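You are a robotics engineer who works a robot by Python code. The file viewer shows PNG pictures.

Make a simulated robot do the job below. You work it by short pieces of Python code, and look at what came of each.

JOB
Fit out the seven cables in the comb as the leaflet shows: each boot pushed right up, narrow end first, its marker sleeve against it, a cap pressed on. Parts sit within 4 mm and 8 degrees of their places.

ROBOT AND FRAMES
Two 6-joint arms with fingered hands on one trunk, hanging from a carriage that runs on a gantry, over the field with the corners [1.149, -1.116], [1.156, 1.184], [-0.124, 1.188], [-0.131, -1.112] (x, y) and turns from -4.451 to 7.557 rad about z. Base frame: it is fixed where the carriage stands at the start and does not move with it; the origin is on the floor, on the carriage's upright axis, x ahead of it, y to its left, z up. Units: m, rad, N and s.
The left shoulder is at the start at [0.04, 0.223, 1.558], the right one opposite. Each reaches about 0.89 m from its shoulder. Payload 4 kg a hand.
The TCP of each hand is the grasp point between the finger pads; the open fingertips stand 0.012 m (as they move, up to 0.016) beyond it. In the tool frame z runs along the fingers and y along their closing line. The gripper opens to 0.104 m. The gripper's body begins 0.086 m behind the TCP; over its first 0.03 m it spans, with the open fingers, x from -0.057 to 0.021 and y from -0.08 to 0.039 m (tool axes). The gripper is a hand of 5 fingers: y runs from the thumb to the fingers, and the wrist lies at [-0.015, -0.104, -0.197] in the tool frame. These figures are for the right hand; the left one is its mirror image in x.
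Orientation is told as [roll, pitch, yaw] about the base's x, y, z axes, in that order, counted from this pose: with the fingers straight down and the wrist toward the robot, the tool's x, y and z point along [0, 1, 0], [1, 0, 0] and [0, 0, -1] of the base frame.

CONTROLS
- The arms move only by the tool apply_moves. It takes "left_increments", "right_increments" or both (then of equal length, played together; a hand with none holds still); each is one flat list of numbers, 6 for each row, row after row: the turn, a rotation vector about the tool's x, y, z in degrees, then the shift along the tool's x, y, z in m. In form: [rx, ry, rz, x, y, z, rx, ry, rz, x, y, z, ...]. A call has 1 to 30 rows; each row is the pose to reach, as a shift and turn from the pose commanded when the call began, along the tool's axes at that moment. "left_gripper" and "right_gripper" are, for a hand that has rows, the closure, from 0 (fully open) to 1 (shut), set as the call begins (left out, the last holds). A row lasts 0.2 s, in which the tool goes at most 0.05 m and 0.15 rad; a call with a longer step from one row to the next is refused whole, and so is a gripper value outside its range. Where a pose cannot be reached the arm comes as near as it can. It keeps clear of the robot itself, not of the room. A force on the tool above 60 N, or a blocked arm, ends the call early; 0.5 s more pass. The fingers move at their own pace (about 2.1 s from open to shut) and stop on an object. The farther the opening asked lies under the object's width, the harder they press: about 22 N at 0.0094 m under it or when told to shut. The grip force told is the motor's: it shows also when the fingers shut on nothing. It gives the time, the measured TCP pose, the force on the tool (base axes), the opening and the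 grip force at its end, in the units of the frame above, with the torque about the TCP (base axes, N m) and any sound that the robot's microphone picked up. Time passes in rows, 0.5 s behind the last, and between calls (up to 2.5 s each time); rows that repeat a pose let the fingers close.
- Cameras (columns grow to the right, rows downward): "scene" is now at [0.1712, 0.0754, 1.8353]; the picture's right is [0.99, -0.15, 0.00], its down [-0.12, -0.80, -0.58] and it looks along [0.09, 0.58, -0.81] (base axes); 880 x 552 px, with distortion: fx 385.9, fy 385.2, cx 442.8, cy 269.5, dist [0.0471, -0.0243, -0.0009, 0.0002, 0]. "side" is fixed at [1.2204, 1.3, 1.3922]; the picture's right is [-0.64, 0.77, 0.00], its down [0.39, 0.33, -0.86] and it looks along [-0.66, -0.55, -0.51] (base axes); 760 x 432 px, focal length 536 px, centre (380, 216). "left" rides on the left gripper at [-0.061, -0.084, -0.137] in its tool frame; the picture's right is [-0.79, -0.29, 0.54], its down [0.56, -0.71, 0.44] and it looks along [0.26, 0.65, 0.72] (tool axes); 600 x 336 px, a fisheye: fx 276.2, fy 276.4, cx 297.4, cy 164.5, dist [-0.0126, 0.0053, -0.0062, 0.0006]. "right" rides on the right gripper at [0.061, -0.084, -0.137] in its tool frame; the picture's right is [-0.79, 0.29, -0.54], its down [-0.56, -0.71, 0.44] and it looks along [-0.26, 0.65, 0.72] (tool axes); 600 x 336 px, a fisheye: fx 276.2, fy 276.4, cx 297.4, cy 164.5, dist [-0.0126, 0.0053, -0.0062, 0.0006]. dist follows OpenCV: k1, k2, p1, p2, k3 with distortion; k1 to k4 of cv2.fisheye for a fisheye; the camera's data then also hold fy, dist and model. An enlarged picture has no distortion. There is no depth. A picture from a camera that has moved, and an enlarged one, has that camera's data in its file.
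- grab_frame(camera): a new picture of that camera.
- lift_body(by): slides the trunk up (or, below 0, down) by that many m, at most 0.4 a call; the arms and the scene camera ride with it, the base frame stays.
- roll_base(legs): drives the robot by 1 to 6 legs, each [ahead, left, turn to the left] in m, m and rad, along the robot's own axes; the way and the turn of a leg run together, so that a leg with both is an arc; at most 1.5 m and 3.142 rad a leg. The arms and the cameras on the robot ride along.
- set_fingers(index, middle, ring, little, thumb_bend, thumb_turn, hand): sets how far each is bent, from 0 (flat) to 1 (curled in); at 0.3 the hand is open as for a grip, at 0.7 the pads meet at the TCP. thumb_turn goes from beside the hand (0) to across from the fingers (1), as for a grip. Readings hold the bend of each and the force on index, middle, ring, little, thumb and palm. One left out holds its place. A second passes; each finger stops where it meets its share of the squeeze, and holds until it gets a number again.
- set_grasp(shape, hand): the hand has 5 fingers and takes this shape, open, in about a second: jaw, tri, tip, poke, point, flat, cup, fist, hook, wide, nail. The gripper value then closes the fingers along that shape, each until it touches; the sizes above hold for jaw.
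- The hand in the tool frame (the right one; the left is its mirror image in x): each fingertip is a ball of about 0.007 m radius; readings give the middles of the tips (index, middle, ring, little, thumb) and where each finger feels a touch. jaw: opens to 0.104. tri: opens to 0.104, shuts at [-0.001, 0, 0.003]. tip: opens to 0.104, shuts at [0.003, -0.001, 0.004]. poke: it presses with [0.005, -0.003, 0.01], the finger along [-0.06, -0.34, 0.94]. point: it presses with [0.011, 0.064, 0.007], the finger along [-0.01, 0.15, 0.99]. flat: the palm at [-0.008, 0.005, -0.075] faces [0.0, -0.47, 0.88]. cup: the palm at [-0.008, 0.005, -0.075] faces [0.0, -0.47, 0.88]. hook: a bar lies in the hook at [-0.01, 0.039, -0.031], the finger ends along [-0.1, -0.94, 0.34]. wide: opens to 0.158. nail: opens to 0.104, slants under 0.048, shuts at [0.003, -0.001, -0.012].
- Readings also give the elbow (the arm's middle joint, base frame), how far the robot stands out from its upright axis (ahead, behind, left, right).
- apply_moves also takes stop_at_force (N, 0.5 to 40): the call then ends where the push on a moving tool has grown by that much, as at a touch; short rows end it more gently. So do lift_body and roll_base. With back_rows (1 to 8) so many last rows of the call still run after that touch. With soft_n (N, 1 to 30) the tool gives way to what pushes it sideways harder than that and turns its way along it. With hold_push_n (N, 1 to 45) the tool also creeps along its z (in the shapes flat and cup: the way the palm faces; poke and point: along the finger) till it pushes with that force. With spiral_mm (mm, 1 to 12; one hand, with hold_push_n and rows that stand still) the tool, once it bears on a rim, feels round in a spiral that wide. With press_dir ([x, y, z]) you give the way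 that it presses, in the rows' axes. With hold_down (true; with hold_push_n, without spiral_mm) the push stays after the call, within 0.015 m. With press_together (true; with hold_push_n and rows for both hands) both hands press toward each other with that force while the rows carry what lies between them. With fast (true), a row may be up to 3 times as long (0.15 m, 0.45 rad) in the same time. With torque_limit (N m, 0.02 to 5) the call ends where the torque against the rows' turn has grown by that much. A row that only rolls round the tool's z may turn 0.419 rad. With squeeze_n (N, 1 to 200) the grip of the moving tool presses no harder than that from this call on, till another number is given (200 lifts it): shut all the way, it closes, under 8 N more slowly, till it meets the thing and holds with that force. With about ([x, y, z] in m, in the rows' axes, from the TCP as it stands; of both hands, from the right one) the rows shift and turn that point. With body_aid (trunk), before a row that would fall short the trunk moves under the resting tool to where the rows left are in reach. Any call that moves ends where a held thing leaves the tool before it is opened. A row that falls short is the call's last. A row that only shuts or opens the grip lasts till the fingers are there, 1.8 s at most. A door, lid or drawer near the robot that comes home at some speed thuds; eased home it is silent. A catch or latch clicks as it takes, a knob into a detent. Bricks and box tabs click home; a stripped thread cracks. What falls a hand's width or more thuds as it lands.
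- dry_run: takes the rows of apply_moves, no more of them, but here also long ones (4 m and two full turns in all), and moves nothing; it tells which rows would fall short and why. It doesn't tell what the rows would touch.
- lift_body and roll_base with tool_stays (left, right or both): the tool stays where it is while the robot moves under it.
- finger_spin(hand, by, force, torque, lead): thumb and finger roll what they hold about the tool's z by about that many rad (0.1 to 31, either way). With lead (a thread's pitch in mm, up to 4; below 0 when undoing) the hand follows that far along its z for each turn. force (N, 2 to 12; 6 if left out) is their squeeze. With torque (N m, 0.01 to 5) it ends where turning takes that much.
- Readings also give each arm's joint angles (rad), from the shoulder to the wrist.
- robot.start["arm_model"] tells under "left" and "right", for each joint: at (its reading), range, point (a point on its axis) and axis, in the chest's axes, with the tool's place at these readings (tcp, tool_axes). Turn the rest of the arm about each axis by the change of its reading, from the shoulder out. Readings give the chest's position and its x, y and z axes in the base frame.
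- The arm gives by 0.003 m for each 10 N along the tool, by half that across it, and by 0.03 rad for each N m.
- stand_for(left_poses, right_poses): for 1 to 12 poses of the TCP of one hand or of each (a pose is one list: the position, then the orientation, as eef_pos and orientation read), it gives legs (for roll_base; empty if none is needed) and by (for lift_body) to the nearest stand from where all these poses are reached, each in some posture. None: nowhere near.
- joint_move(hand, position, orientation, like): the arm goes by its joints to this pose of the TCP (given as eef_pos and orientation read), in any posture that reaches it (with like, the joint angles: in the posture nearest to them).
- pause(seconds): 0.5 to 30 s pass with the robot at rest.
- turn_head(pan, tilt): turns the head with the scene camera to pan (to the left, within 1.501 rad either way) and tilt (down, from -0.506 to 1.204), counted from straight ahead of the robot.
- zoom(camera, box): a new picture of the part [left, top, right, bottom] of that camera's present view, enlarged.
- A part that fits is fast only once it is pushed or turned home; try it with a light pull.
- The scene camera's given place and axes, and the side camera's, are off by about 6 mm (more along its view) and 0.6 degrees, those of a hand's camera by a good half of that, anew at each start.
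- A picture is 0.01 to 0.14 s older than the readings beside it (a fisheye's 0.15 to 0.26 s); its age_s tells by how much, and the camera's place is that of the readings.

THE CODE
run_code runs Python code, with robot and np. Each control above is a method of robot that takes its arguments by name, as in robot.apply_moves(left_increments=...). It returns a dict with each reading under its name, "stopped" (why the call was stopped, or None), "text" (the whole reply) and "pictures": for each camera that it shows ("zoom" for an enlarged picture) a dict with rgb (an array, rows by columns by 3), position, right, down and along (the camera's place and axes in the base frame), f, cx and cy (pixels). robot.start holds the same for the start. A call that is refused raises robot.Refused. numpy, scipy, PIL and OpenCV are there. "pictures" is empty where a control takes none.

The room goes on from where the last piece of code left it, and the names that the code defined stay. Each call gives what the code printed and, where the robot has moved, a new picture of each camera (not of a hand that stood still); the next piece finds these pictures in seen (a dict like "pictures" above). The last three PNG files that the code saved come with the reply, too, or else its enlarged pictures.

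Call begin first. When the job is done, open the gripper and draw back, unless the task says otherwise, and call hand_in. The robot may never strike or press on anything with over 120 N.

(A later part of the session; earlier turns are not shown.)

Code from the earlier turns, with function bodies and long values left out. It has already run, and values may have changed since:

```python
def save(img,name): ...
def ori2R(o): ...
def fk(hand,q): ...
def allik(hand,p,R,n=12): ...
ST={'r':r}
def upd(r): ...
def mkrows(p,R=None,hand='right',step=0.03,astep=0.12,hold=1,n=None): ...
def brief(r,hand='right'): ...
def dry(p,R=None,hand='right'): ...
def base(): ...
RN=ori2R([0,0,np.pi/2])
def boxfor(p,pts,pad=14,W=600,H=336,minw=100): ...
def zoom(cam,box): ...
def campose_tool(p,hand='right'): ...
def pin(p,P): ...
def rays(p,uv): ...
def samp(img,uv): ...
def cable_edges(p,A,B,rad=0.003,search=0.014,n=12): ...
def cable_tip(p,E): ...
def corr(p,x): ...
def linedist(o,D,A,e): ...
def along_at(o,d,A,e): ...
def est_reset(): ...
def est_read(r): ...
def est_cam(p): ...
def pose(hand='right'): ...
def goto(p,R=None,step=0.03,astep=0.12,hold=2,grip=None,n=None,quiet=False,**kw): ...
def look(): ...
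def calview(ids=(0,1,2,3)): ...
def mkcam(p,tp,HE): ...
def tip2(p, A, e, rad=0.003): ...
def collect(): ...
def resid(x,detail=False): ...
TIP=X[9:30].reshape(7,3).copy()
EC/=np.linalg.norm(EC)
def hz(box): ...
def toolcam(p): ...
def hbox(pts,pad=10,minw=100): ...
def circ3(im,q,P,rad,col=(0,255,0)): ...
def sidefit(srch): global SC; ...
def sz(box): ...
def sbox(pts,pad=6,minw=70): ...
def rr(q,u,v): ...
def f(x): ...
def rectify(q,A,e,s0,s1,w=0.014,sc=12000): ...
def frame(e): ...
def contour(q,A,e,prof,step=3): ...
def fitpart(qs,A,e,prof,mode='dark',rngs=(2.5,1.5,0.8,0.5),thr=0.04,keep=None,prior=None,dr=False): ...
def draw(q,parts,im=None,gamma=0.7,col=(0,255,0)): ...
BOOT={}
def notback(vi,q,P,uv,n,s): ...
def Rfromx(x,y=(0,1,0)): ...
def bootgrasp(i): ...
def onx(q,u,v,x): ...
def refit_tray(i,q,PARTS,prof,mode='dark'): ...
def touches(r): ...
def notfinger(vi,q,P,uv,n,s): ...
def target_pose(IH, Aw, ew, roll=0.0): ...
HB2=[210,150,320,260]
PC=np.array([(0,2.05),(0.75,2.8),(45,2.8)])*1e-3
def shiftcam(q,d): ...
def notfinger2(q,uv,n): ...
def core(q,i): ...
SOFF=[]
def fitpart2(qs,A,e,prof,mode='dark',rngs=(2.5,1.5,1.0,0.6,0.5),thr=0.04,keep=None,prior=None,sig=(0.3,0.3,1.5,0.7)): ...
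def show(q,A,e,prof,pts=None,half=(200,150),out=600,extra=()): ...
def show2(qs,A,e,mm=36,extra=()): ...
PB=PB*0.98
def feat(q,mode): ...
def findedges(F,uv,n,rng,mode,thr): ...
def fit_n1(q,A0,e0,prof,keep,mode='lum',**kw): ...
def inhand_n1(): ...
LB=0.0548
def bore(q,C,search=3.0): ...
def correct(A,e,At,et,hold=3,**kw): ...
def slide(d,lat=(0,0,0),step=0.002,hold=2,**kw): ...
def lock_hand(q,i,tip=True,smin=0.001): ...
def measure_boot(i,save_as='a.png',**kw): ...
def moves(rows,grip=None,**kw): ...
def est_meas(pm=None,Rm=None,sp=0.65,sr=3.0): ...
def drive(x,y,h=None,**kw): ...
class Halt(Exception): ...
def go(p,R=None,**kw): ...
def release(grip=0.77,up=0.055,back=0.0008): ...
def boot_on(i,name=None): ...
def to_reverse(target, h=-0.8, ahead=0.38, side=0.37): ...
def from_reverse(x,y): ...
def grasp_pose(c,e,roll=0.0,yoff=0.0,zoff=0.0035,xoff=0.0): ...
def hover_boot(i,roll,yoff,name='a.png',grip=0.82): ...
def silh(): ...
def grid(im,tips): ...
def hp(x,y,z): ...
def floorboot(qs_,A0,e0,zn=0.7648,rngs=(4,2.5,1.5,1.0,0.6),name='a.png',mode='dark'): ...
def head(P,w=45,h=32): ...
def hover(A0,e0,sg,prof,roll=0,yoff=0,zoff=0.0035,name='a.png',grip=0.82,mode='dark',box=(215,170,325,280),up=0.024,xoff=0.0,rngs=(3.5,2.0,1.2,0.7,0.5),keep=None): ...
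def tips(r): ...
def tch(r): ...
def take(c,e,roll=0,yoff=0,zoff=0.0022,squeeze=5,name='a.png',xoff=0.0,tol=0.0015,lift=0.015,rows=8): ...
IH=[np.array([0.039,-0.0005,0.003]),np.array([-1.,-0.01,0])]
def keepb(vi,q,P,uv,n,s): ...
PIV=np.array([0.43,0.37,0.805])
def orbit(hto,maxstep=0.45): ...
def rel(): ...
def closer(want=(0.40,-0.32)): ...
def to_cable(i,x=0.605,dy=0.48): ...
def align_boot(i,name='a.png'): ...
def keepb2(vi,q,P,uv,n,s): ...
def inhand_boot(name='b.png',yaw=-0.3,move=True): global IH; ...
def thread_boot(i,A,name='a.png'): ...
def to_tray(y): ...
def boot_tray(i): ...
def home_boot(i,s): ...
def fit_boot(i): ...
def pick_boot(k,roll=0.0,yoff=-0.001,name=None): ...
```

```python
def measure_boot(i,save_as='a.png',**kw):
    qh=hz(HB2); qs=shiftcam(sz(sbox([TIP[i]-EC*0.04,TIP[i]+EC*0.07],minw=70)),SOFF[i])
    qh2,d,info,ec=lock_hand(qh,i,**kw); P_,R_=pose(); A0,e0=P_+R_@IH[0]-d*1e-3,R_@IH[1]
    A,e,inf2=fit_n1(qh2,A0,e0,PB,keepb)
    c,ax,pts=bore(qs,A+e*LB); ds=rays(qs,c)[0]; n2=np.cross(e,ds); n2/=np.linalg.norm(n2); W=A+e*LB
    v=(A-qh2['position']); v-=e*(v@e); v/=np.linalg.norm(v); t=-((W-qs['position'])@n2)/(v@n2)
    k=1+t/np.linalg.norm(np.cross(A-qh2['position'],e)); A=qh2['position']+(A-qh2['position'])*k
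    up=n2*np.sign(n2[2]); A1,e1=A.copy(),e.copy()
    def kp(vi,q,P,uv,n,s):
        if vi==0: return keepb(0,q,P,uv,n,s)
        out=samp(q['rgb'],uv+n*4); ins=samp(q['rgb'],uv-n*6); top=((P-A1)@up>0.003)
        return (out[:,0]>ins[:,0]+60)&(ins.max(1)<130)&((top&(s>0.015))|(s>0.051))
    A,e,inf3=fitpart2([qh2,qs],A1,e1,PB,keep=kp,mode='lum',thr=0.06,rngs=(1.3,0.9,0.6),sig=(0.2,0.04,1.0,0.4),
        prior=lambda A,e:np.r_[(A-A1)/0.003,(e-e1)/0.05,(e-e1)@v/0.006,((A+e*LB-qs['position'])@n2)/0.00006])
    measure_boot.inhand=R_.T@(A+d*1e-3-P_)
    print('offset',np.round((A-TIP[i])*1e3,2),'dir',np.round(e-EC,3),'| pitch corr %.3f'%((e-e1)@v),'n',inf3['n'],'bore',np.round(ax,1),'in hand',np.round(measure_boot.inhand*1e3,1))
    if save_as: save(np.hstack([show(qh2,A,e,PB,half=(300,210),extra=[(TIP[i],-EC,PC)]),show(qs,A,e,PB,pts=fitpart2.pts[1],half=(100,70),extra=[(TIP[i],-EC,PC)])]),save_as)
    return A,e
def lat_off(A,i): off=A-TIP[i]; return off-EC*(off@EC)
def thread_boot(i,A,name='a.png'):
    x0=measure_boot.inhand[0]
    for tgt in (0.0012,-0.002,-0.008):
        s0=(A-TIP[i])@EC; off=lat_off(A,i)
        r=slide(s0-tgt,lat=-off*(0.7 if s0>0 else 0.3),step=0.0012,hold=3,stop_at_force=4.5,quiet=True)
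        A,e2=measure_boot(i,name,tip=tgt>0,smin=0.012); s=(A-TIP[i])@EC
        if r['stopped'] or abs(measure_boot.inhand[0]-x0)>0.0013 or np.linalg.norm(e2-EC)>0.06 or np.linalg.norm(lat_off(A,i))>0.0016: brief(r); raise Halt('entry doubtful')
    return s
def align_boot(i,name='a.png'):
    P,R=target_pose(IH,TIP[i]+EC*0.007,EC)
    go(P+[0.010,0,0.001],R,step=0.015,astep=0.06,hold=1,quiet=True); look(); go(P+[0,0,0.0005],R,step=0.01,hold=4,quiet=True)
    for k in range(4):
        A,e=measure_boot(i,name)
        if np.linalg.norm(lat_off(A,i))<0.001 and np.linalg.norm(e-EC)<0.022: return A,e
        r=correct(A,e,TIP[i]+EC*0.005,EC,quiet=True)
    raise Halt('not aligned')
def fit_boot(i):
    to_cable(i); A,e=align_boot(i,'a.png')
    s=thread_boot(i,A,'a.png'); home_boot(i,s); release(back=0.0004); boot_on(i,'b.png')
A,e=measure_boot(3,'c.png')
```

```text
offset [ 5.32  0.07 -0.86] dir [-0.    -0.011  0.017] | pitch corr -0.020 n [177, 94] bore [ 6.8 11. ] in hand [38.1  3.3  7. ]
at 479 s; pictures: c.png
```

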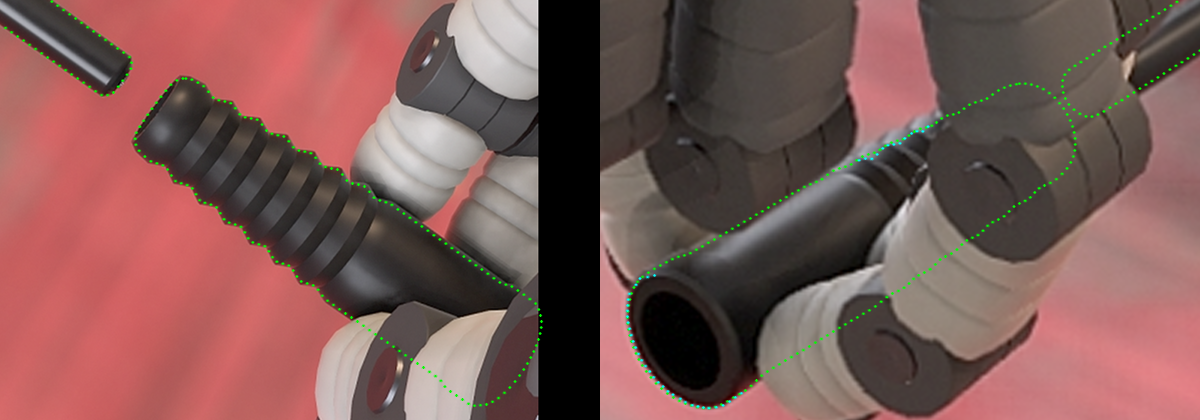

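```python
import inspect
_mb=measure_boot
def measure_boot(i,save_as='a.png',**kw):
    A,e=_mb(i,save_as,**kw); measure_boot.inhand=_mb.inhand if hasattr(_mb,'inhand') else None
    return A,e
def measure_boot(i,save_as='a.png',**kw):
    qh=hz(HB2); qs=shiftcam(sz(sbox([TIP[i]-EC*0.04,TIP[i]+EC*0.07],minw=70)),SOFF[i])
    qh2,d,info,ec=lock_hand(qh,i,**kw); P_,R_=pose(); A0,e0=P_+R_@IH[0]-d*1e-3,R_@IH[1]
    A,e,inf2=fit_n1(qh2,A0,e0,PB,keepb)
    c,ax,pts=bore(qs,A+e*LB); ds=rays(qs,c)[0]; n2=np.cross(e,ds); n2/=np.linalg.norm(n2); W=A+e*LB
    v=(A-qh2['position']); v-=e*(v@e); v/=np.linalg.norm(v); t=-((W-qs['position'])@n2)/(v@n2)
    k=1+t/np.linalg.norm(np.cross(A-qh2['position'],e)); A=qh2['position']+(A-qh2['position'])*k
    up=n2*np.sign(n2[2]); A1,e1=A.copy(),e.copy()
    def kp(vi,q,P,uv,n,s):
        if vi==0: return keepb(0,q,P,uv,n,s)
        out=samp(q['rgb'],uv+n*4); ins=samp(q['rgb'],uv-n*6); top=((P-A1)@up>0.003)
        return (out[:,0]>ins[:,0]+60)&(ins.max(1)<130)&((top&(s>0.015))|(s>0.051))
    A,e,inf3=fitpart2([qh2,qs],A1,e1,PB,keep=kp,mode='lum',thr=0.06,rngs=(1.3,0.9,0.6),sig=(0.2,0.04,1.0,0.4),
        prior=lambda A,e:np.r_[(A-A1)/0.003,(e-e1)/0.05,(e-e1)@v/0.006,((A+e*LB-qs['position'])@n2)/0.00006])
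    pc=(e-e1)@v; A=0.3*A+0.7*A1; e=0.3*e+0.7*e1; e/=np.linalg.norm(e)
    measure_boot.inhand=R_.T@(A+d*1e-3-P_)
    print('offset',np.round((A-TIP[i])*1e3,2),'dir',np.round(e-EC,3),'| edge pitch %.3f'%pc,'n',inf3['n'],'bore',np.round(ax,1),'in hand',np.round(measure_boot.inhand*1e3,1))
    if save_as: save(np.hstack([show(qh2,A,e,PB,half=(300,210),extra=[(TIP[i],-EC,PC)]),show(qs,A,e,PB,pts=pts,half=(100,70),extra=[(TIP[i],-EC,PC)])]),save_as)
    return A,e
A,e=measure_boot(3,None)
s=thread_boot(3,A,'a.png'); home_boot(3,s); release(back=0.0004); boot_on(3,'b.png')
```

```text
offset [ 5.29 -0.37 -0.18] dir [-0.    -0.003  0.006] | edge pitch -0.020 n [177, 93] bore [ 6.8 10.9] in hand [38.2  2.9  6.3]
offset [ 1.11  0.33 -0.27] dir [-0.    -0.003  0.006] | edge pitch -0.018 n [177, 92] bore [ 6.8 11. ] in hand [38.1  3.1  6.7]
offset [-2.71 -0.23  0.03] dir [-0.    -0.001  0.009] | edge pitch -0.024 n [165, 93] bore [ 6.8 11. ] in hand [38.3  2.8  6.4]
offset [-7.99 -0.13  0.05] dir [-0.    -0.     0.008] | edge pitch -0.019 n [164, 98] bore [ 6.9 11. ] in hand [38.3  2.7  6.2]
t 492.5 p [0.4595, 0.7152, 0.8357] o [0.045, -0.004, 1.652] F [0.27, 0.28, -0.08] w 0.0071 g 4.8 ff [3.3, 3.5, 0.0, 0.0, 6.7, 0.0] stop None
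t 493.9 p [0.4601, 0.7161, 0.836] o [0.043, -0.004, 1.651] F [2.61, 0.8, -0.83] w 0.0071 g 5.1 ff [3.5, 4.0, 0.0, 0.0, 6.5, 0.0] stop None
boot on 3 [-121.3378    0.5819    0.3098] [ 0.9983 -0.0051 -0.0585] [0.062]
at 498 s; pictures: scene, right, side, a.png, b.png
```

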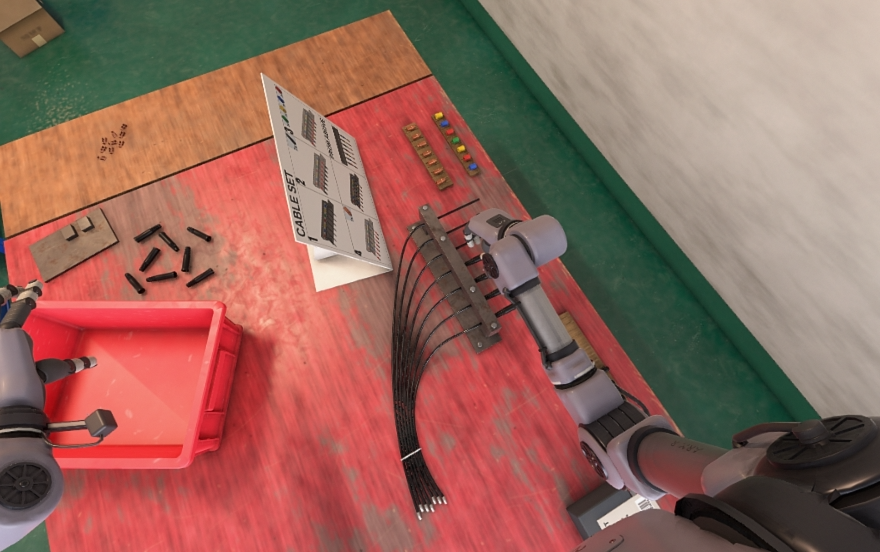

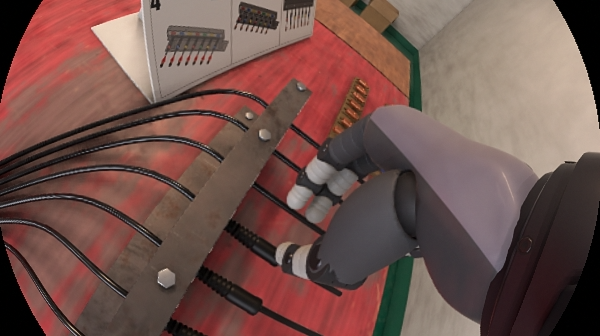

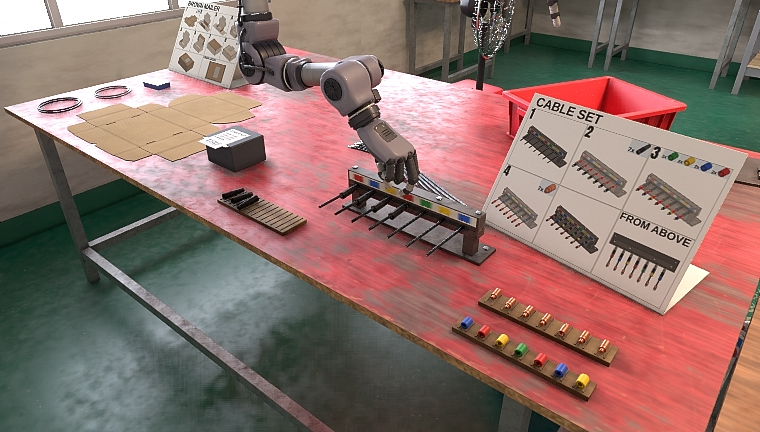

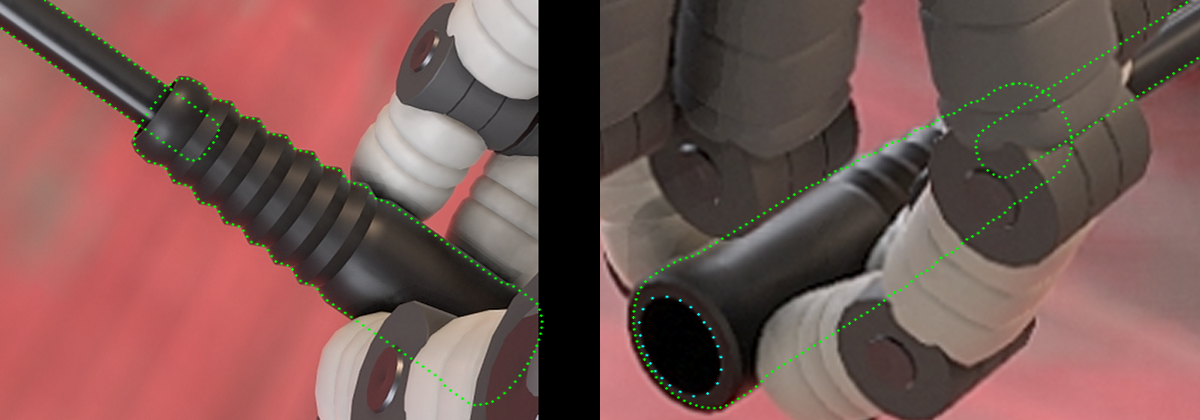

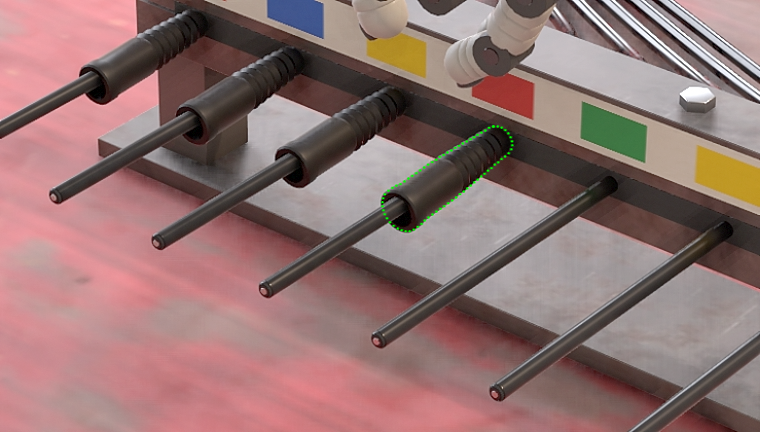

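```python
A0,e0=boot_tray(2)
go([0.56,pose()[0][1]-0.02,0.90],RN,hold=0,quiet=True)
to_reverse(A0+e0*0.039,h=-0.9,side=0.35)
A,e=hover(A0,e0,0.039,PB,0.04,0.0012,name='c.png',grip=0.82)
if np.linalg.norm((A+e*0.039-A0-e0*0.039))>0.0045: raise Halt('boot moved')
r=take(A+e*0.039,e,0.04,0.0012,zoff=0.004,name='a.png',lift=0.025)
```

```text
base [0.4199, 0.4941, 1.575] stop None
base [0.4193, 0.4917, -0.903] stop None
base [0.6029, 0.8908, -0.906] stop None
t 514.5 p [0.5634, 0.3662, 0.9004] o [0.002, -0.002, -1.572] F [-0.3, 1.0, 0.6] w 0.0252 g 0.1 ff [0.0, 0.0, 0.1, 0.1, 0.1, 0.0] stop None
hover fit shift [-1.6199  1.1456 -0.0012] [-0.9989 -0.008   0.0452] [212] [0.097]
t 519.5 p [0.5611, 0.3665, 0.7839] o [-0.041, -0.045, -1.559] F [-0.03, 0.84, 3.25] w 0.0193 g 0.0 ff [0.2, 2.8, 0.1, 0.0, 0.0, 0.0] stop None
   touches [None, [-0.0091, 0.028, 0.004], None]
t 520.2 p [0.5611, 0.3666, 0.7839] o [-0.041, -0.045, -1.559] F [-0.42, 0.68, 3.45] w 0.0193 g 0.1 ff [0.1, 3.4, 0.0, 0.0, 0.1, 0.0] stop None
   touches [None, [-0.0085, 0.0279, 0.0034], None]
t 522.6 p [0.5611, 0.3686, 0.7838] o [-0.04, -0.042, -1.558] F [-0.02, -0.31, 0.84] w 0.0111 g 4.6 ff [2.6, 2.7, 0.0, 0.0, 5.0, 0.0] stop None
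    [[0.0076, 0.0121, 0.0044], [-0.0098, 0.0118, 0.0038], [0.0006, -0.014, 0.003]] [[0.0069, 0.0073, 0.0048], [-0.0106, 0.0068, 0.0048], [-0.0001, -0.0077, 0.004]]
t 524.7 p [0.561, 0.3685, 0.8097] o [-0.04, -0.042, -1.558] F [-0.17, 0.02, -0.12] w 0.0111 g 4.8 ff [2.6, 2.4, 0.0, 0.0, 5.1, 0.1] stop None
    [[0.0076, 0.0121, 0.0044], [-0.0098, 0.0118, 0.0038], [0.0006, -0.014, 0.003]] [[0.007, 0.0072, 0.0055], [-0.01, 0.0061, 0.0058], [-0.0001, -0.0075, 0.0042]]
at 525 s; pictures: scene, right, left, side, c.png, a.png
```

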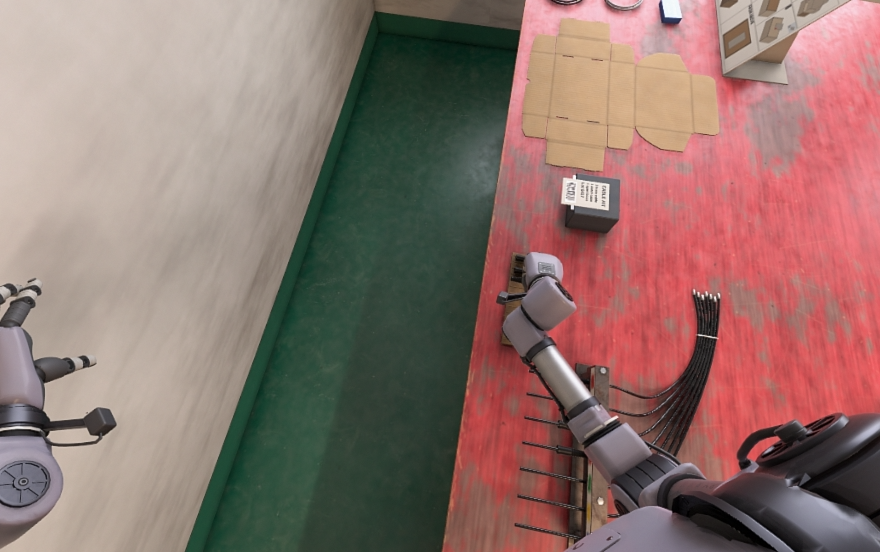

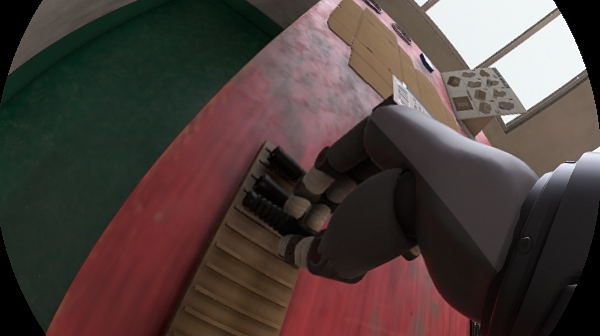

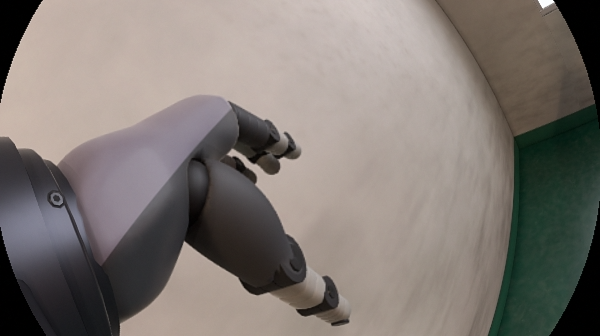

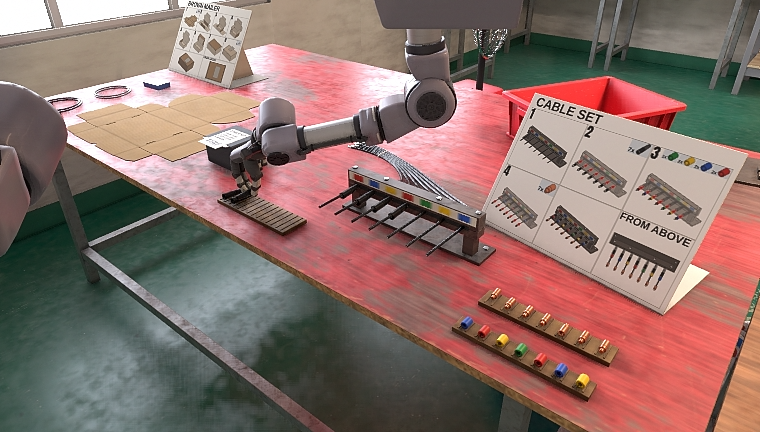

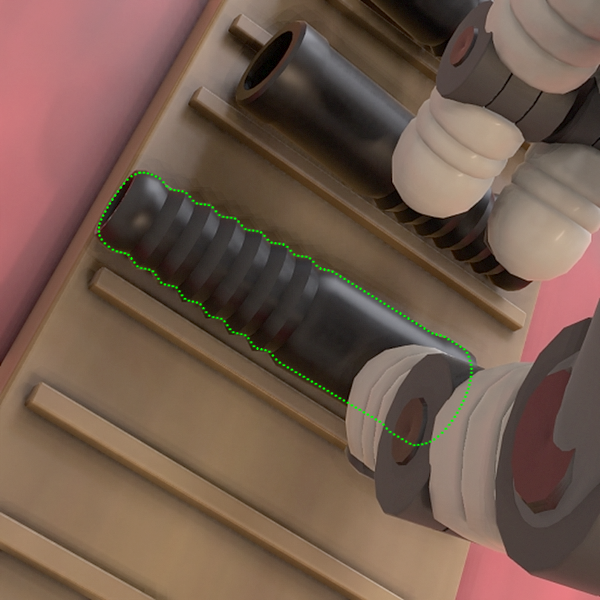

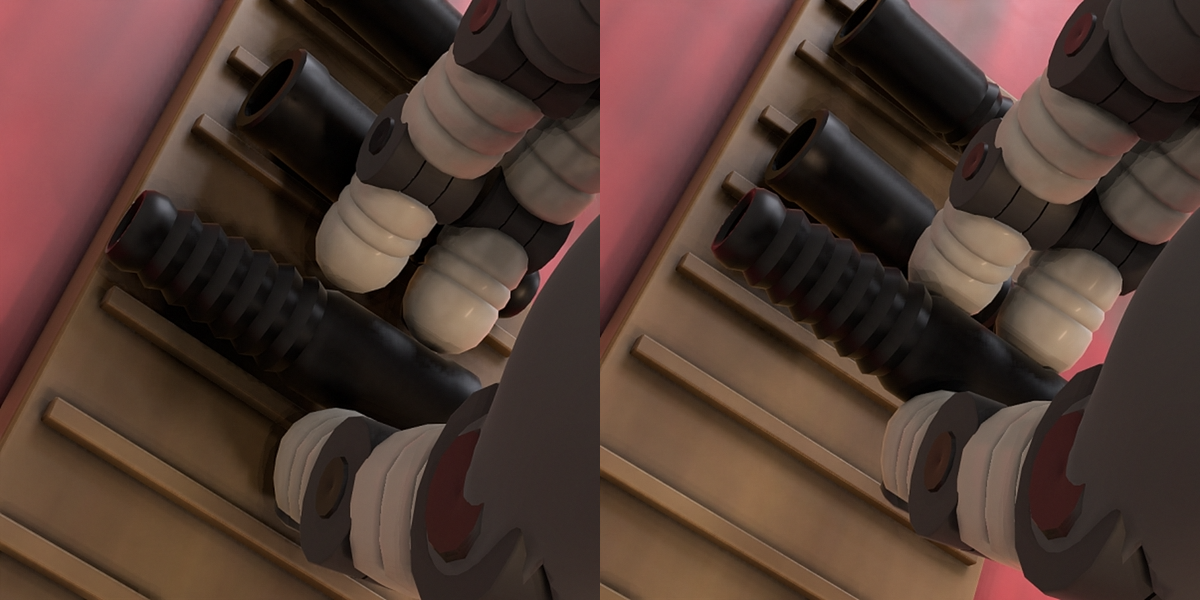

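```python
def come_round():
    go([0.50,0.38,0.812],step=0.012,hold=0,quiet=True)
    go(PIV,ori2R([0,0,base()[2]]),step=0.012,astep=0.06,hold=2,quiet=True)
    closer(); orbit(np.pi/2)
come_round(); print(tips(ST['r']),tch(ST['r']))
inhand_boot('a.png'); print(IH[0]+IH[1]*0.039)
```

```text
t 533.3 p [0.4326, 0.3695, 0.805] o [0.001, 0.0, -0.908] F [-0.5, -0.4, -0.2] w 0.0119 g 4.8 ff [2.9, 2.0, 0.0, 0.0, 5.0, 0.0] stop None
  orbit [0.2155, 0.8243, -0.455] [0.4283, 0.3672, 0.8048] 4.9 None
  orbit [0.0377, 0.689, -0.004] [0.4284, 0.3724, 0.8053] 5.0 None
  orbit [-0.0627, 0.4906, 0.441] [0.4305, 0.3726, 0.8046] 4.8 None
  orbit [-0.0629, 0.2602, 0.889] [0.4311, 0.3694, 0.8049] 5.2 None
  orbit [0.0337, 0.0603, 1.344] [0.4297, 0.3713, 0.8054] 5.5 None
  orbit [0.1107, -0.0257, 1.572] [0.4298, 0.3705, 0.8053] 5.0 None
[[0.0068, 0.0111, 0.0047], [-0.0093, 0.0111, 0.0034], [0.0005, -0.0144, 0.0033]] [[0.0075, 0.0072, 0.0052], [-0.0099, 0.0067, 0.0035], [-0.0004, -0.0072, 0.0037]]
in hand [37.7909  0.8863  5.3757] [-0.9989 -0.0434  0.0192] [175, 133] [0.063, 0.046] [[0.22, 0.01, -0.0, 0.2], [0.01, 0.14, 1.02, 0.42]]
[-0.0012 -0.0008  0.0061]
at 547 s; pictures: scene, right, left, side, a.png
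```

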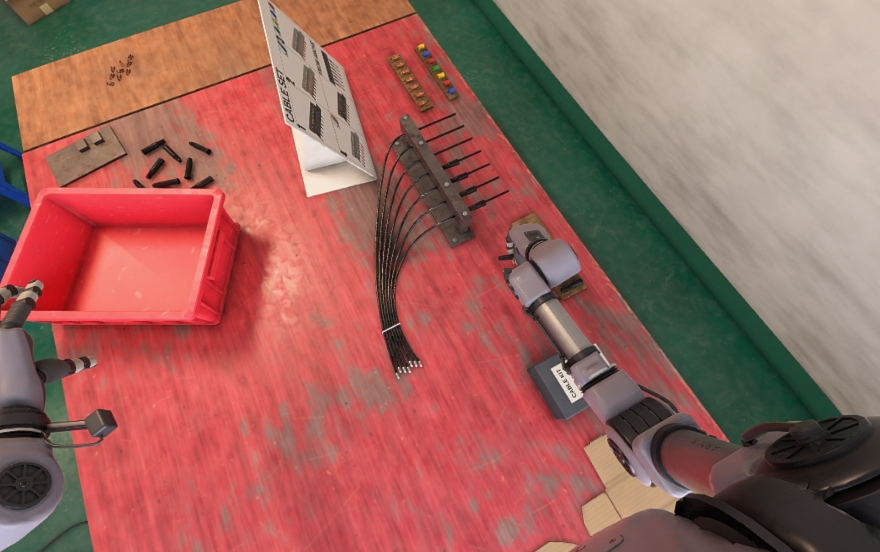

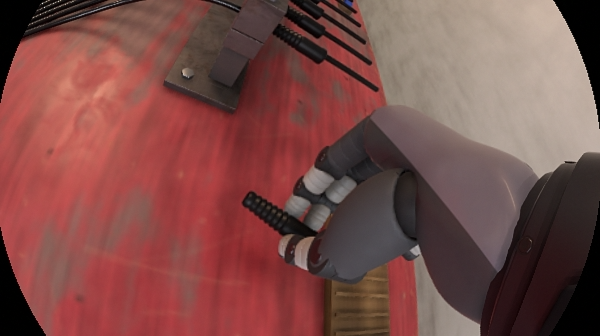

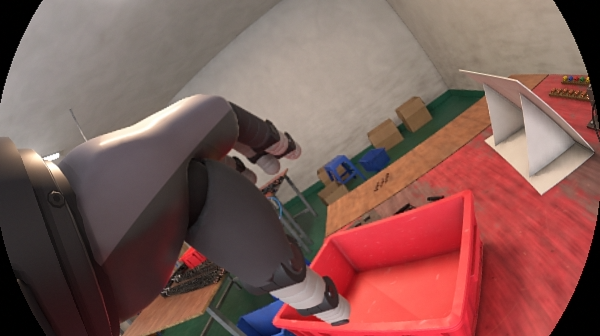

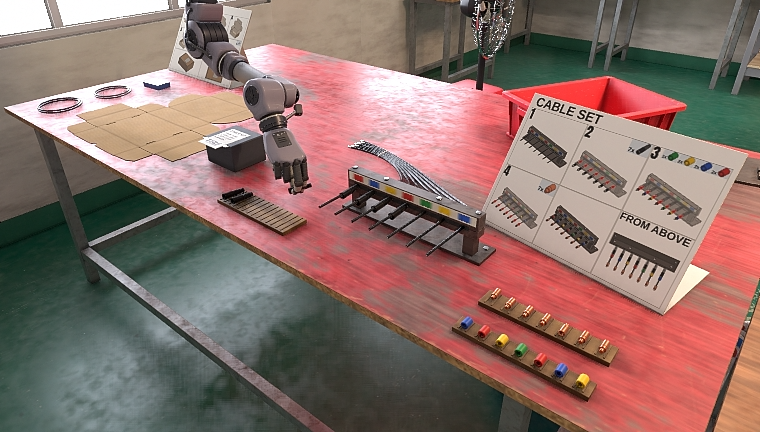

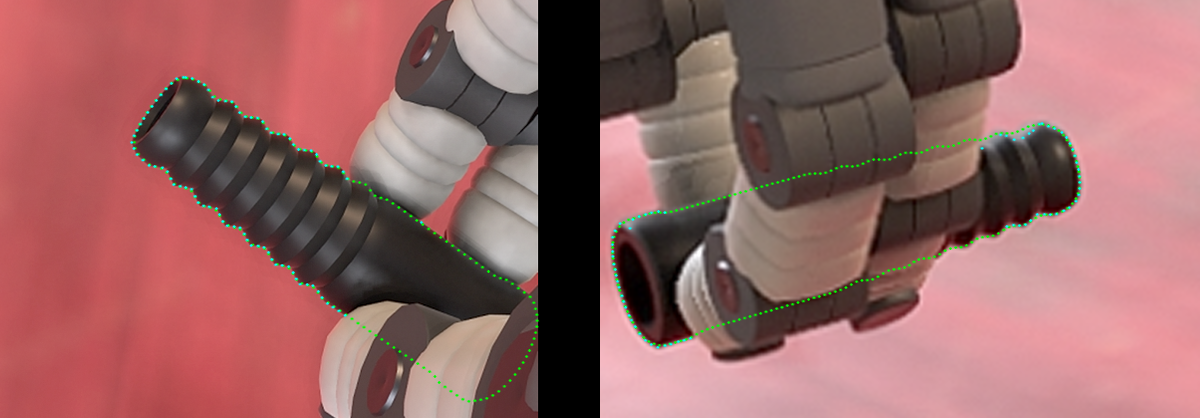

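```python
fit_boot(4)
```

```text
base [0.1927, -0.0199, 1.574] stop None
base [0.1891, 0.2786, 1.577] stop None
offset [ 6.65 -0.48  0.4 ] dir [-0.    -0.001  0.002] | edge pitch -0.016 n [176, 95] bore [ 6.9 11.1] in hand [37.8  0.7  5.3]
offset [ 1.52 -0.69 -0.27] dir [-0.    -0.001  0.002] | edge pitch -0.018 n [175, 95] bore [ 6.9 11. ] in hand [37.8  0.8  5.3]
offset [-2.44 -0.37  0.18] dir [-0.     0.001  0.007] | edge pitch -0.029 n [164, 97] bore [ 7.  10.9] in hand [38.   0.4  5. ]
offset [-8.14 -0.2  -0.04] dir [-0.     0.002  0.005] | edge pitch -0.024 n [162, 100] bore [ 7. 11.] in hand [37.9  0.5  5.3]
t 570.6 p [0.458, 0.7624, 0.8373] o [-0.014, -0.003, 1.611] F [0.02, -0.28, -0.23] w 0.0118 g 5.3 ff [2.5, 2.2, 0.1, 0.0, 4.7, 0.0] stop None
t 572.2 p [0.4574, 0.7632, 0.8377] o [-0.014, -0.003, 1.611] F [1.91, 0.06, 0.07] w 0.0093 g 4.9 ff [3.1, 1.8, 0.0, 0.1, 4.7, 0.1] stop None
boot on 4 [-121.5786    0.5947    0.103 ] [ 0.9984 -0.0063 -0.0564] [0.053]
at 577 s; pictures: scene, right, left, side, a.png, b.png
```

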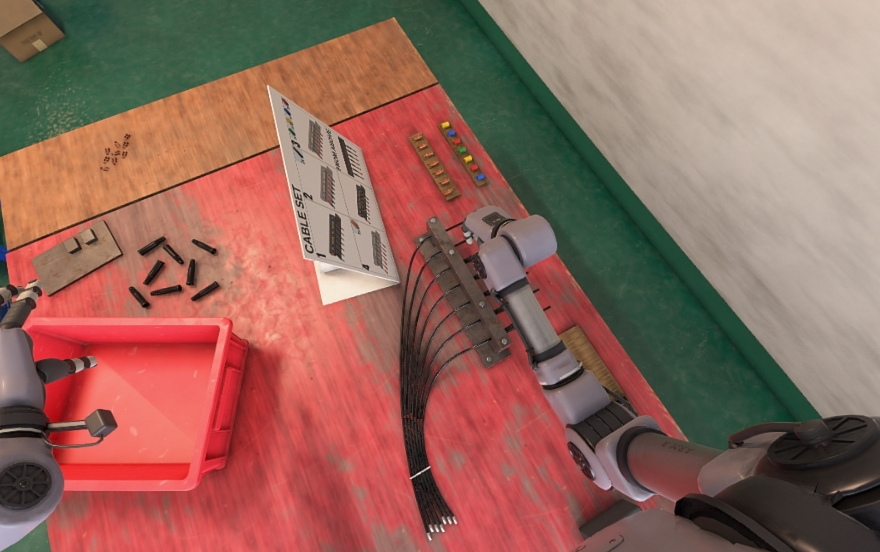

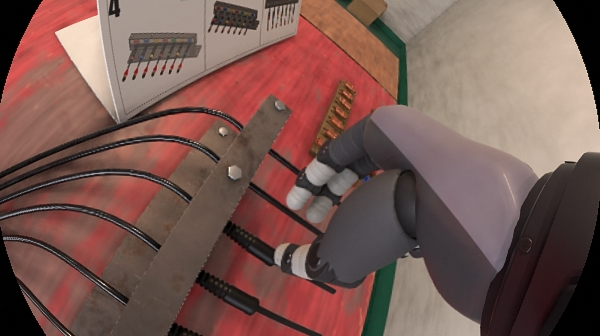

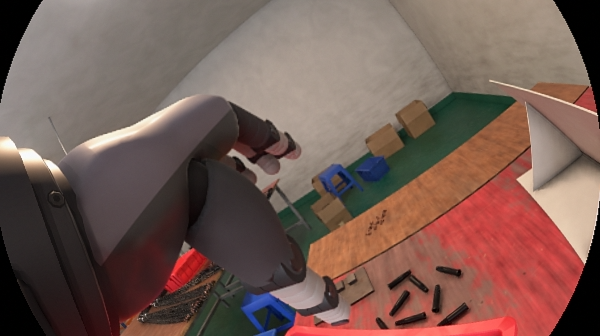

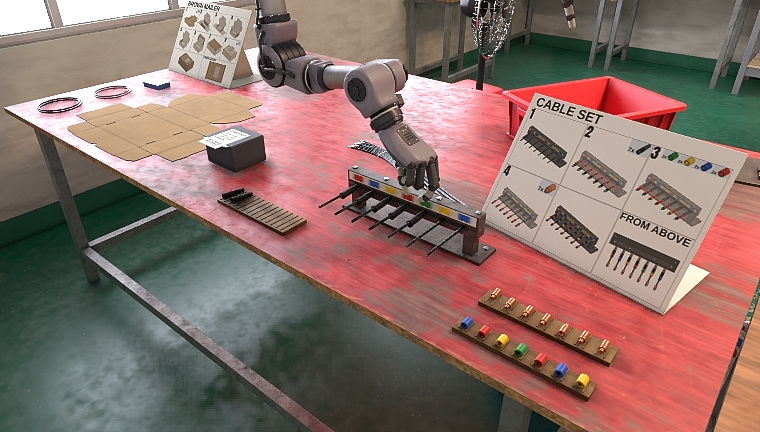

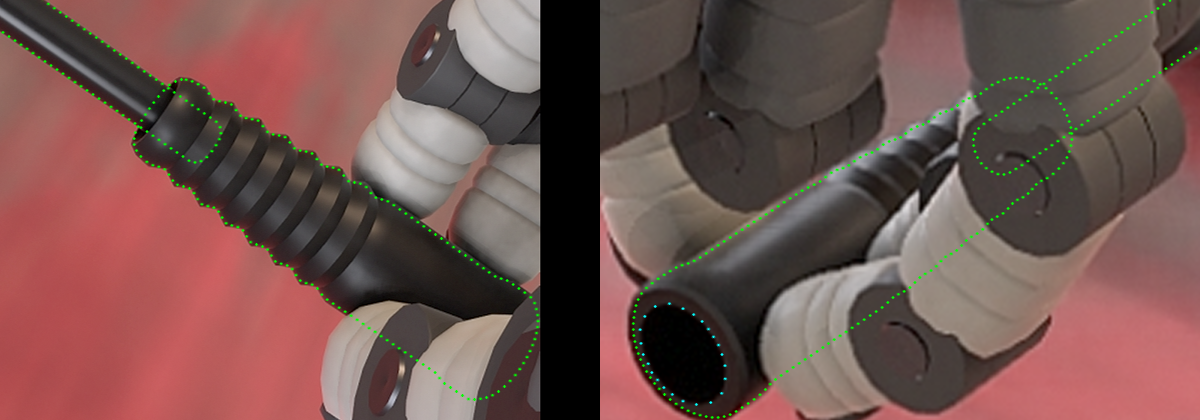

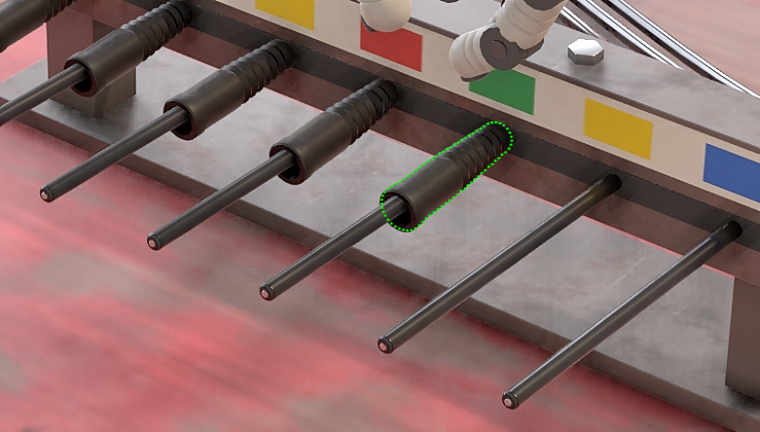

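```python
to_tray(0.335); pick_boot(1,name='c.png'); inhand_boot(None); fit_boot(5)
```

```text
base [0.1927, -0.0265, 1.571] stop None
hover fit shift [-0.9444 -0.0963  0.0256] [0.999  0.0021 0.0451] [250] [0.128]
t 586.5 p [0.5726, 0.3356, 0.7828] o [-0.047, -0.004, 1.574] F [-0.07, 0.0, 0.33] w 0.0218 g 0.1 ff [0.0, 0.1, 0.0, 0.0, 0.0, 0.0] stop None
   touches None
t 588.9 p [0.5726, 0.3357, 0.783] o [-0.047, -0.004, 1.574] F [-0.08, 0.13, 0.56] w 0.012 g 4.8 ff [2.5, 2.2, 0.1, 0.0, 4.5, 0.0] stop None
    [[0.0074, 0.0133, 0.004], [-0.0096, 0.0125, 0.0037], [-0.0001, -0.0128, 0.0036]] [[0.007, 0.0079, 0.0051], [-0.0099, 0.0077, 0.0044], [-0.0003, -0.0083, 0.0039]]
t 591.0 p [0.5729, 0.3352, 0.8071] o [-0.047, -0.004, 1.576] F [0.3, -0.29, -0.09] w 0.012 g 4.8 ff [2.3, 2.2, 0.0, 0.0, 4.5, 0.0] stop None
    [[0.0074, 0.0133, 0.004], [-0.0096, 0.0125, 0.0037], [-0.0001, -0.0128, 0.0036]] [[0.0072, 0.0072, 0.0047], [-0.0095, 0.0066, 0.0048], [0.0, -0.0085, 0.0039]]
in hand [37.8595  1.258   4.8913] [-0.998  -0.0477  0.0407] [176, 136] [0.06, 0.042] [[0.22, 0.02, -0.0, 0.24], [0.01, 0.13, 0.13, 0.43]]
base [0.1881, 0.3253, 1.576] stop None
offset [ 7.49 -3.54  0.57] dir [-0.     0.011  0.009] | edge pitch -0.005 n [176, 76] bore [ 7.2 11. ] in hand [38.2 -0.3  3.7]
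offset [ 5.74  0.29 -0.66] dir [-0.    -0.     0.003] | edge pitch -0.005 n [174, 71] bore [ 7.1 11.1] in hand [38.1  0.1  4.3]
offset [1.1  0.21 0.16] dir [-0.     0.     0.004] | edge pitch -0.003 n [165, 75] bore [ 7.1 11. ] in hand [38.3 -0.1  3.9]
offset [-3.92 -0.28  0.16] dir [-0.     0.001  0.005] | edge pitch -0.003 n [163, 82] bore [ 7.1 11. ] in hand [38.4 -0.5  3.3]
offset [-7.27  0.29  0.04] dir [-0.     0.001  0.005] | edge pitch -0.003 n [163, 79] bore [ 7.1 10.9] in hand [38.4 -0.3  3.7]
t 617.6 p [0.4598, 0.8086, 0.8365] o [-0.04, 0.002, 1.601] F [0.41, 0.38, -0.22] w 0.012 g 5.0 ff [2.6, 1.5, 0.0, 0.0, 3.8, 0.0] stop None
t 619.0 p [0.4576, 0.8098, 0.8383] o [-0.042, 0.002, 1.603] F [0.73, 0.5, 0.21] w 0.0109 g 5.2 ff [2.4, 1.4, 0.0, 0.0, 3.8, 0.1] stop None
boot on 5 [-121.004     0.5912    0.07  ] [ 0.9987 -0.0058 -0.05  ] [0.049]
at 623 s; pictures: scene, right, left, side, c.png, a.png, b.png
```

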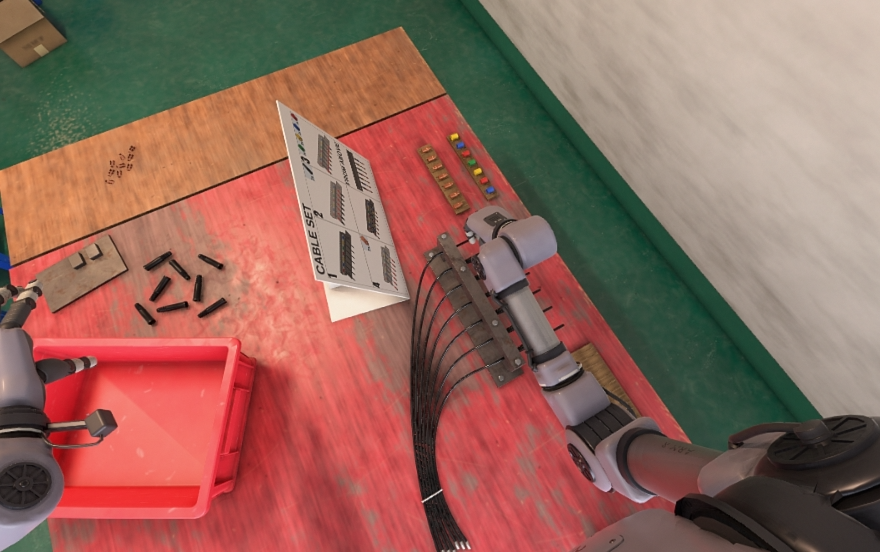

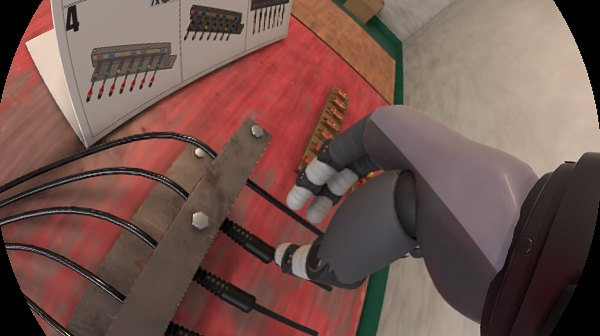

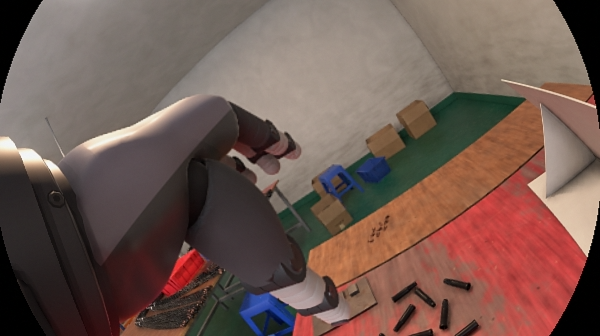

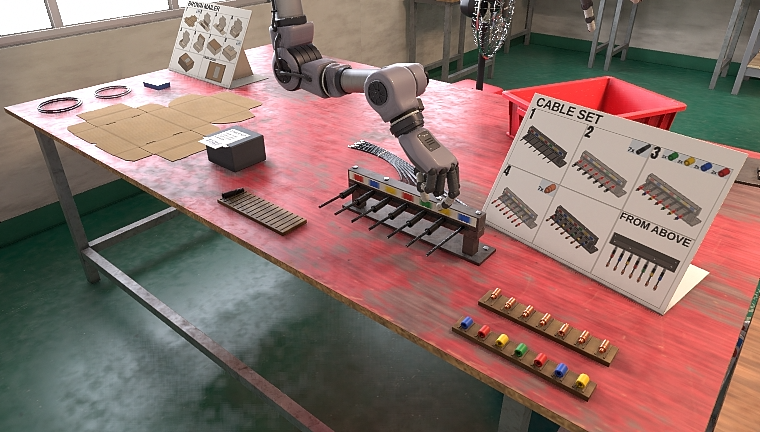

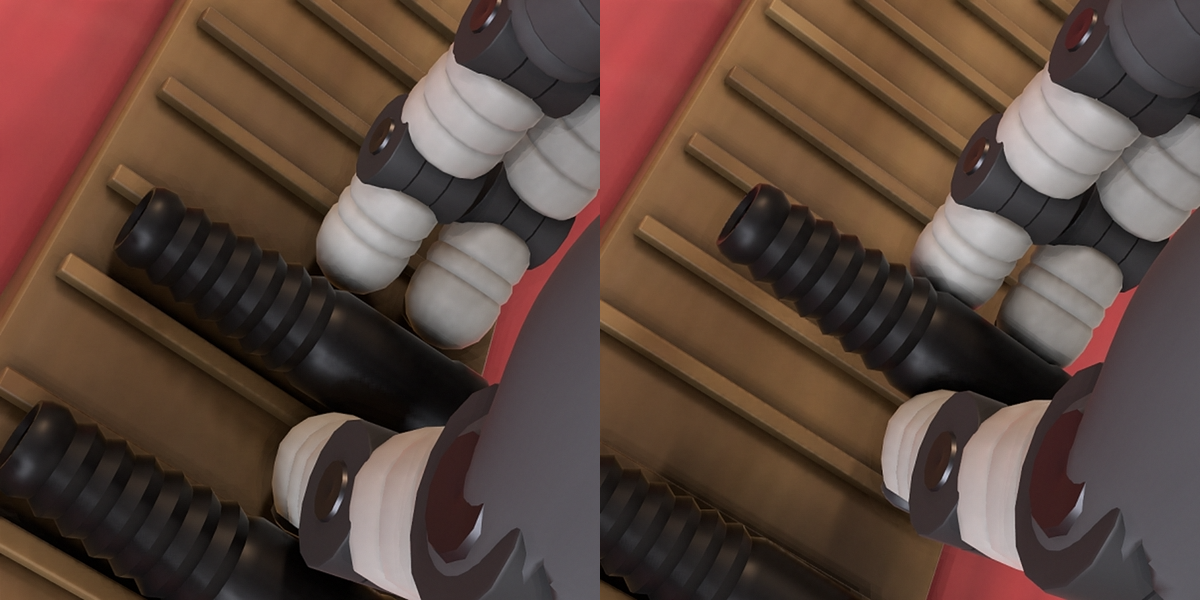

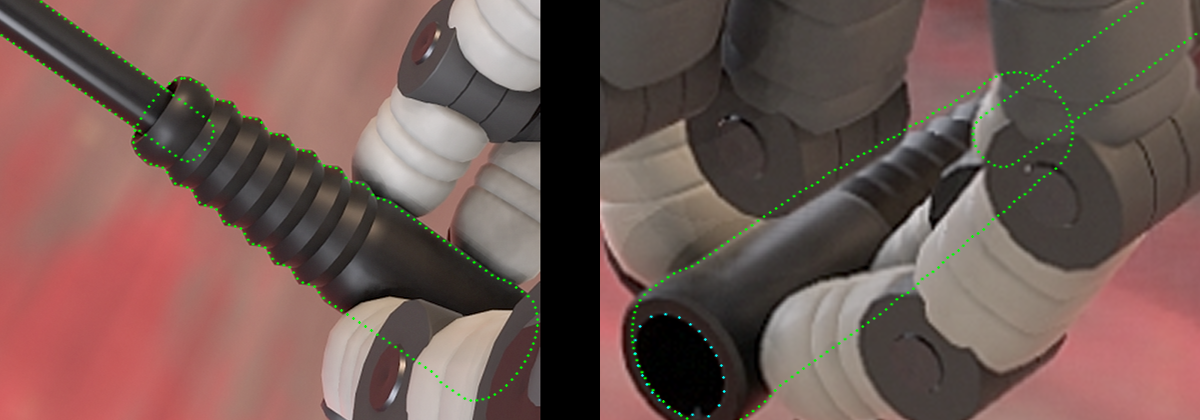

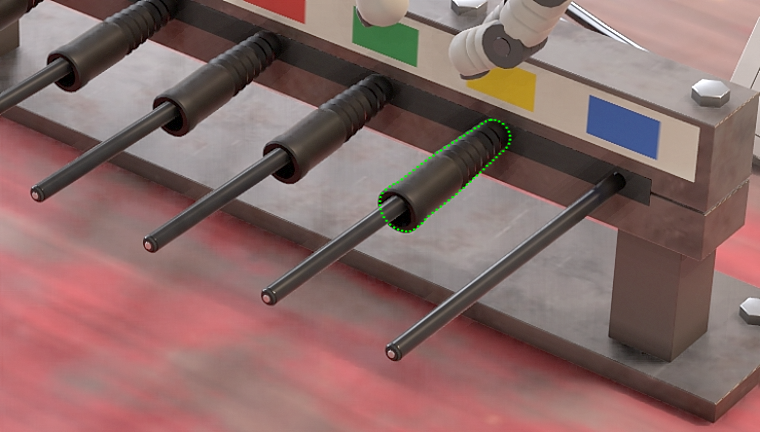

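```python
BOOT[0]=(np.array([0.5362,0.3030,0.7755]),np.array([0.9985,-0.025,0.045]))
to_tray(0.303); pick_boot(0,yoff=0.0,name='c.png'); inhand_boot(None); fit_boot(6)
```

```text
base [0.1868, -0.0539, 1.575] stop None
hover fit shift [-1.1075 -1.7905  0.0058] [ 0.9978 -0.0481  0.0454] [241] [0.084]
t 633.8 p [0.5744, 0.3009, 0.7835] o [-0.041, -0.006, 1.522] F [-0.03, -0.17, -0.38] w 0.0195 g 0.0 ff [0.0, 0.1, 0.0, 0.1, 0.0, 0.0] stop None
   touches None
t 636.4 p [0.5744, 0.301, 0.7835] o [-0.043, -0.007, 1.521] F [0.01, 0.54, 0.39] w 0.0129 g 5.0 ff [2.2, 3.2, 0.0, 0.0, 3.8, 0.0] stop None
    [[0.0071, 0.0131, 0.0045], [-0.0095, 0.0135, 0.0037], [0.0001, -0.0141, 0.003]] [[0.007, 0.0077, 0.0038], [-0.0118, 0.0087, 0.008], [0.0002, -0.008, 0.004]]
t 638.5 p [0.5741, 0.2998, 0.8089] o [-0.042, -0.004, 1.519] F [-0.02, 0.11, -0.03] w 0.0129 g 5.0 ff [2.1, 1.9, 0.0, 0.0, 4.1, 0.1] stop None
    [[0.0071, 0.0131, 0.0045], [-0.0095, 0.0135, 0.0037], [0.0001, -0.0141, 0.003]] [[0.007, 0.0067, 0.0042], [-0.0097, 0.0073, 0.0047], [-0.0002, -0.0077, 0.0045]]
in hand [38.7264  2.7183  7.0297] [-0.9965 -0.078  -0.0291] [178, 137] [0.056, 0.054] [[0.23, 0.01, -0.0, 0.17], [-0.01, 0.17, 0.69, 0.43]]
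base [0.1961, 0.3704, 1.574] stop None
offset [ 7.29 -3.26  0.5 ] dir [-0.     0.027  0.019] | edge pitch -0.003 n [181, 76] bore [ 7.4 11.1] in hand [38.8  0.4  5.9]
offset [5.3  0.11 0.02] dir [-0.    -0.006 -0.004] | edge pitch -0.004 n [180, 79] bore [ 7.2 11.1] in hand [38.9  0.7  5.7]
offset [ 1.48 -0.37  0.16] dir [-0.    -0.005 -0.003] | edge pitch -0.003 n [180, 78] bore [ 7.2 11.1] in hand [38.9  0.7  5.7]
offset [-2.8   0.12  0.14] dir [-0.    -0.005 -0.004] | edge pitch -0.002 n [168, 84] bore [ 7.2 11.1] in hand [39.   0.7  5.7]
offset [-8.11  0.07  0.12] dir [-0.    -0.004 -0.004] | edge pitch 0.001 n [167, 80] bore [ 7.2 11. ] in hand [39.   0.8  5.7]
t 665.5 p [0.4599, 0.8532, 0.8369] o [0.048, 0.0, 1.617] F [0.08, 0.02, -0.58] w 0.0123 g 4.9 ff [2.2, 1.8, 0.0, 0.0, 3.8, 0.0] stop None
t 666.9 p [0.4585, 0.8546, 0.8369] o [0.047, 0.0, 1.618] F [2.07, 0.42, -0.34] w 0.0123 g 4.8 ff [2.4, 1.9, 0.0, 0.1, 3.6, 0.0] stop None
boot on 6 [-121.5303    0.5879    0.4172] [ 0.9987 -0.0064 -0.0505] [0.088]
at 671 s; pictures: scene, right, left, side, c.png, a.png, b.png
```

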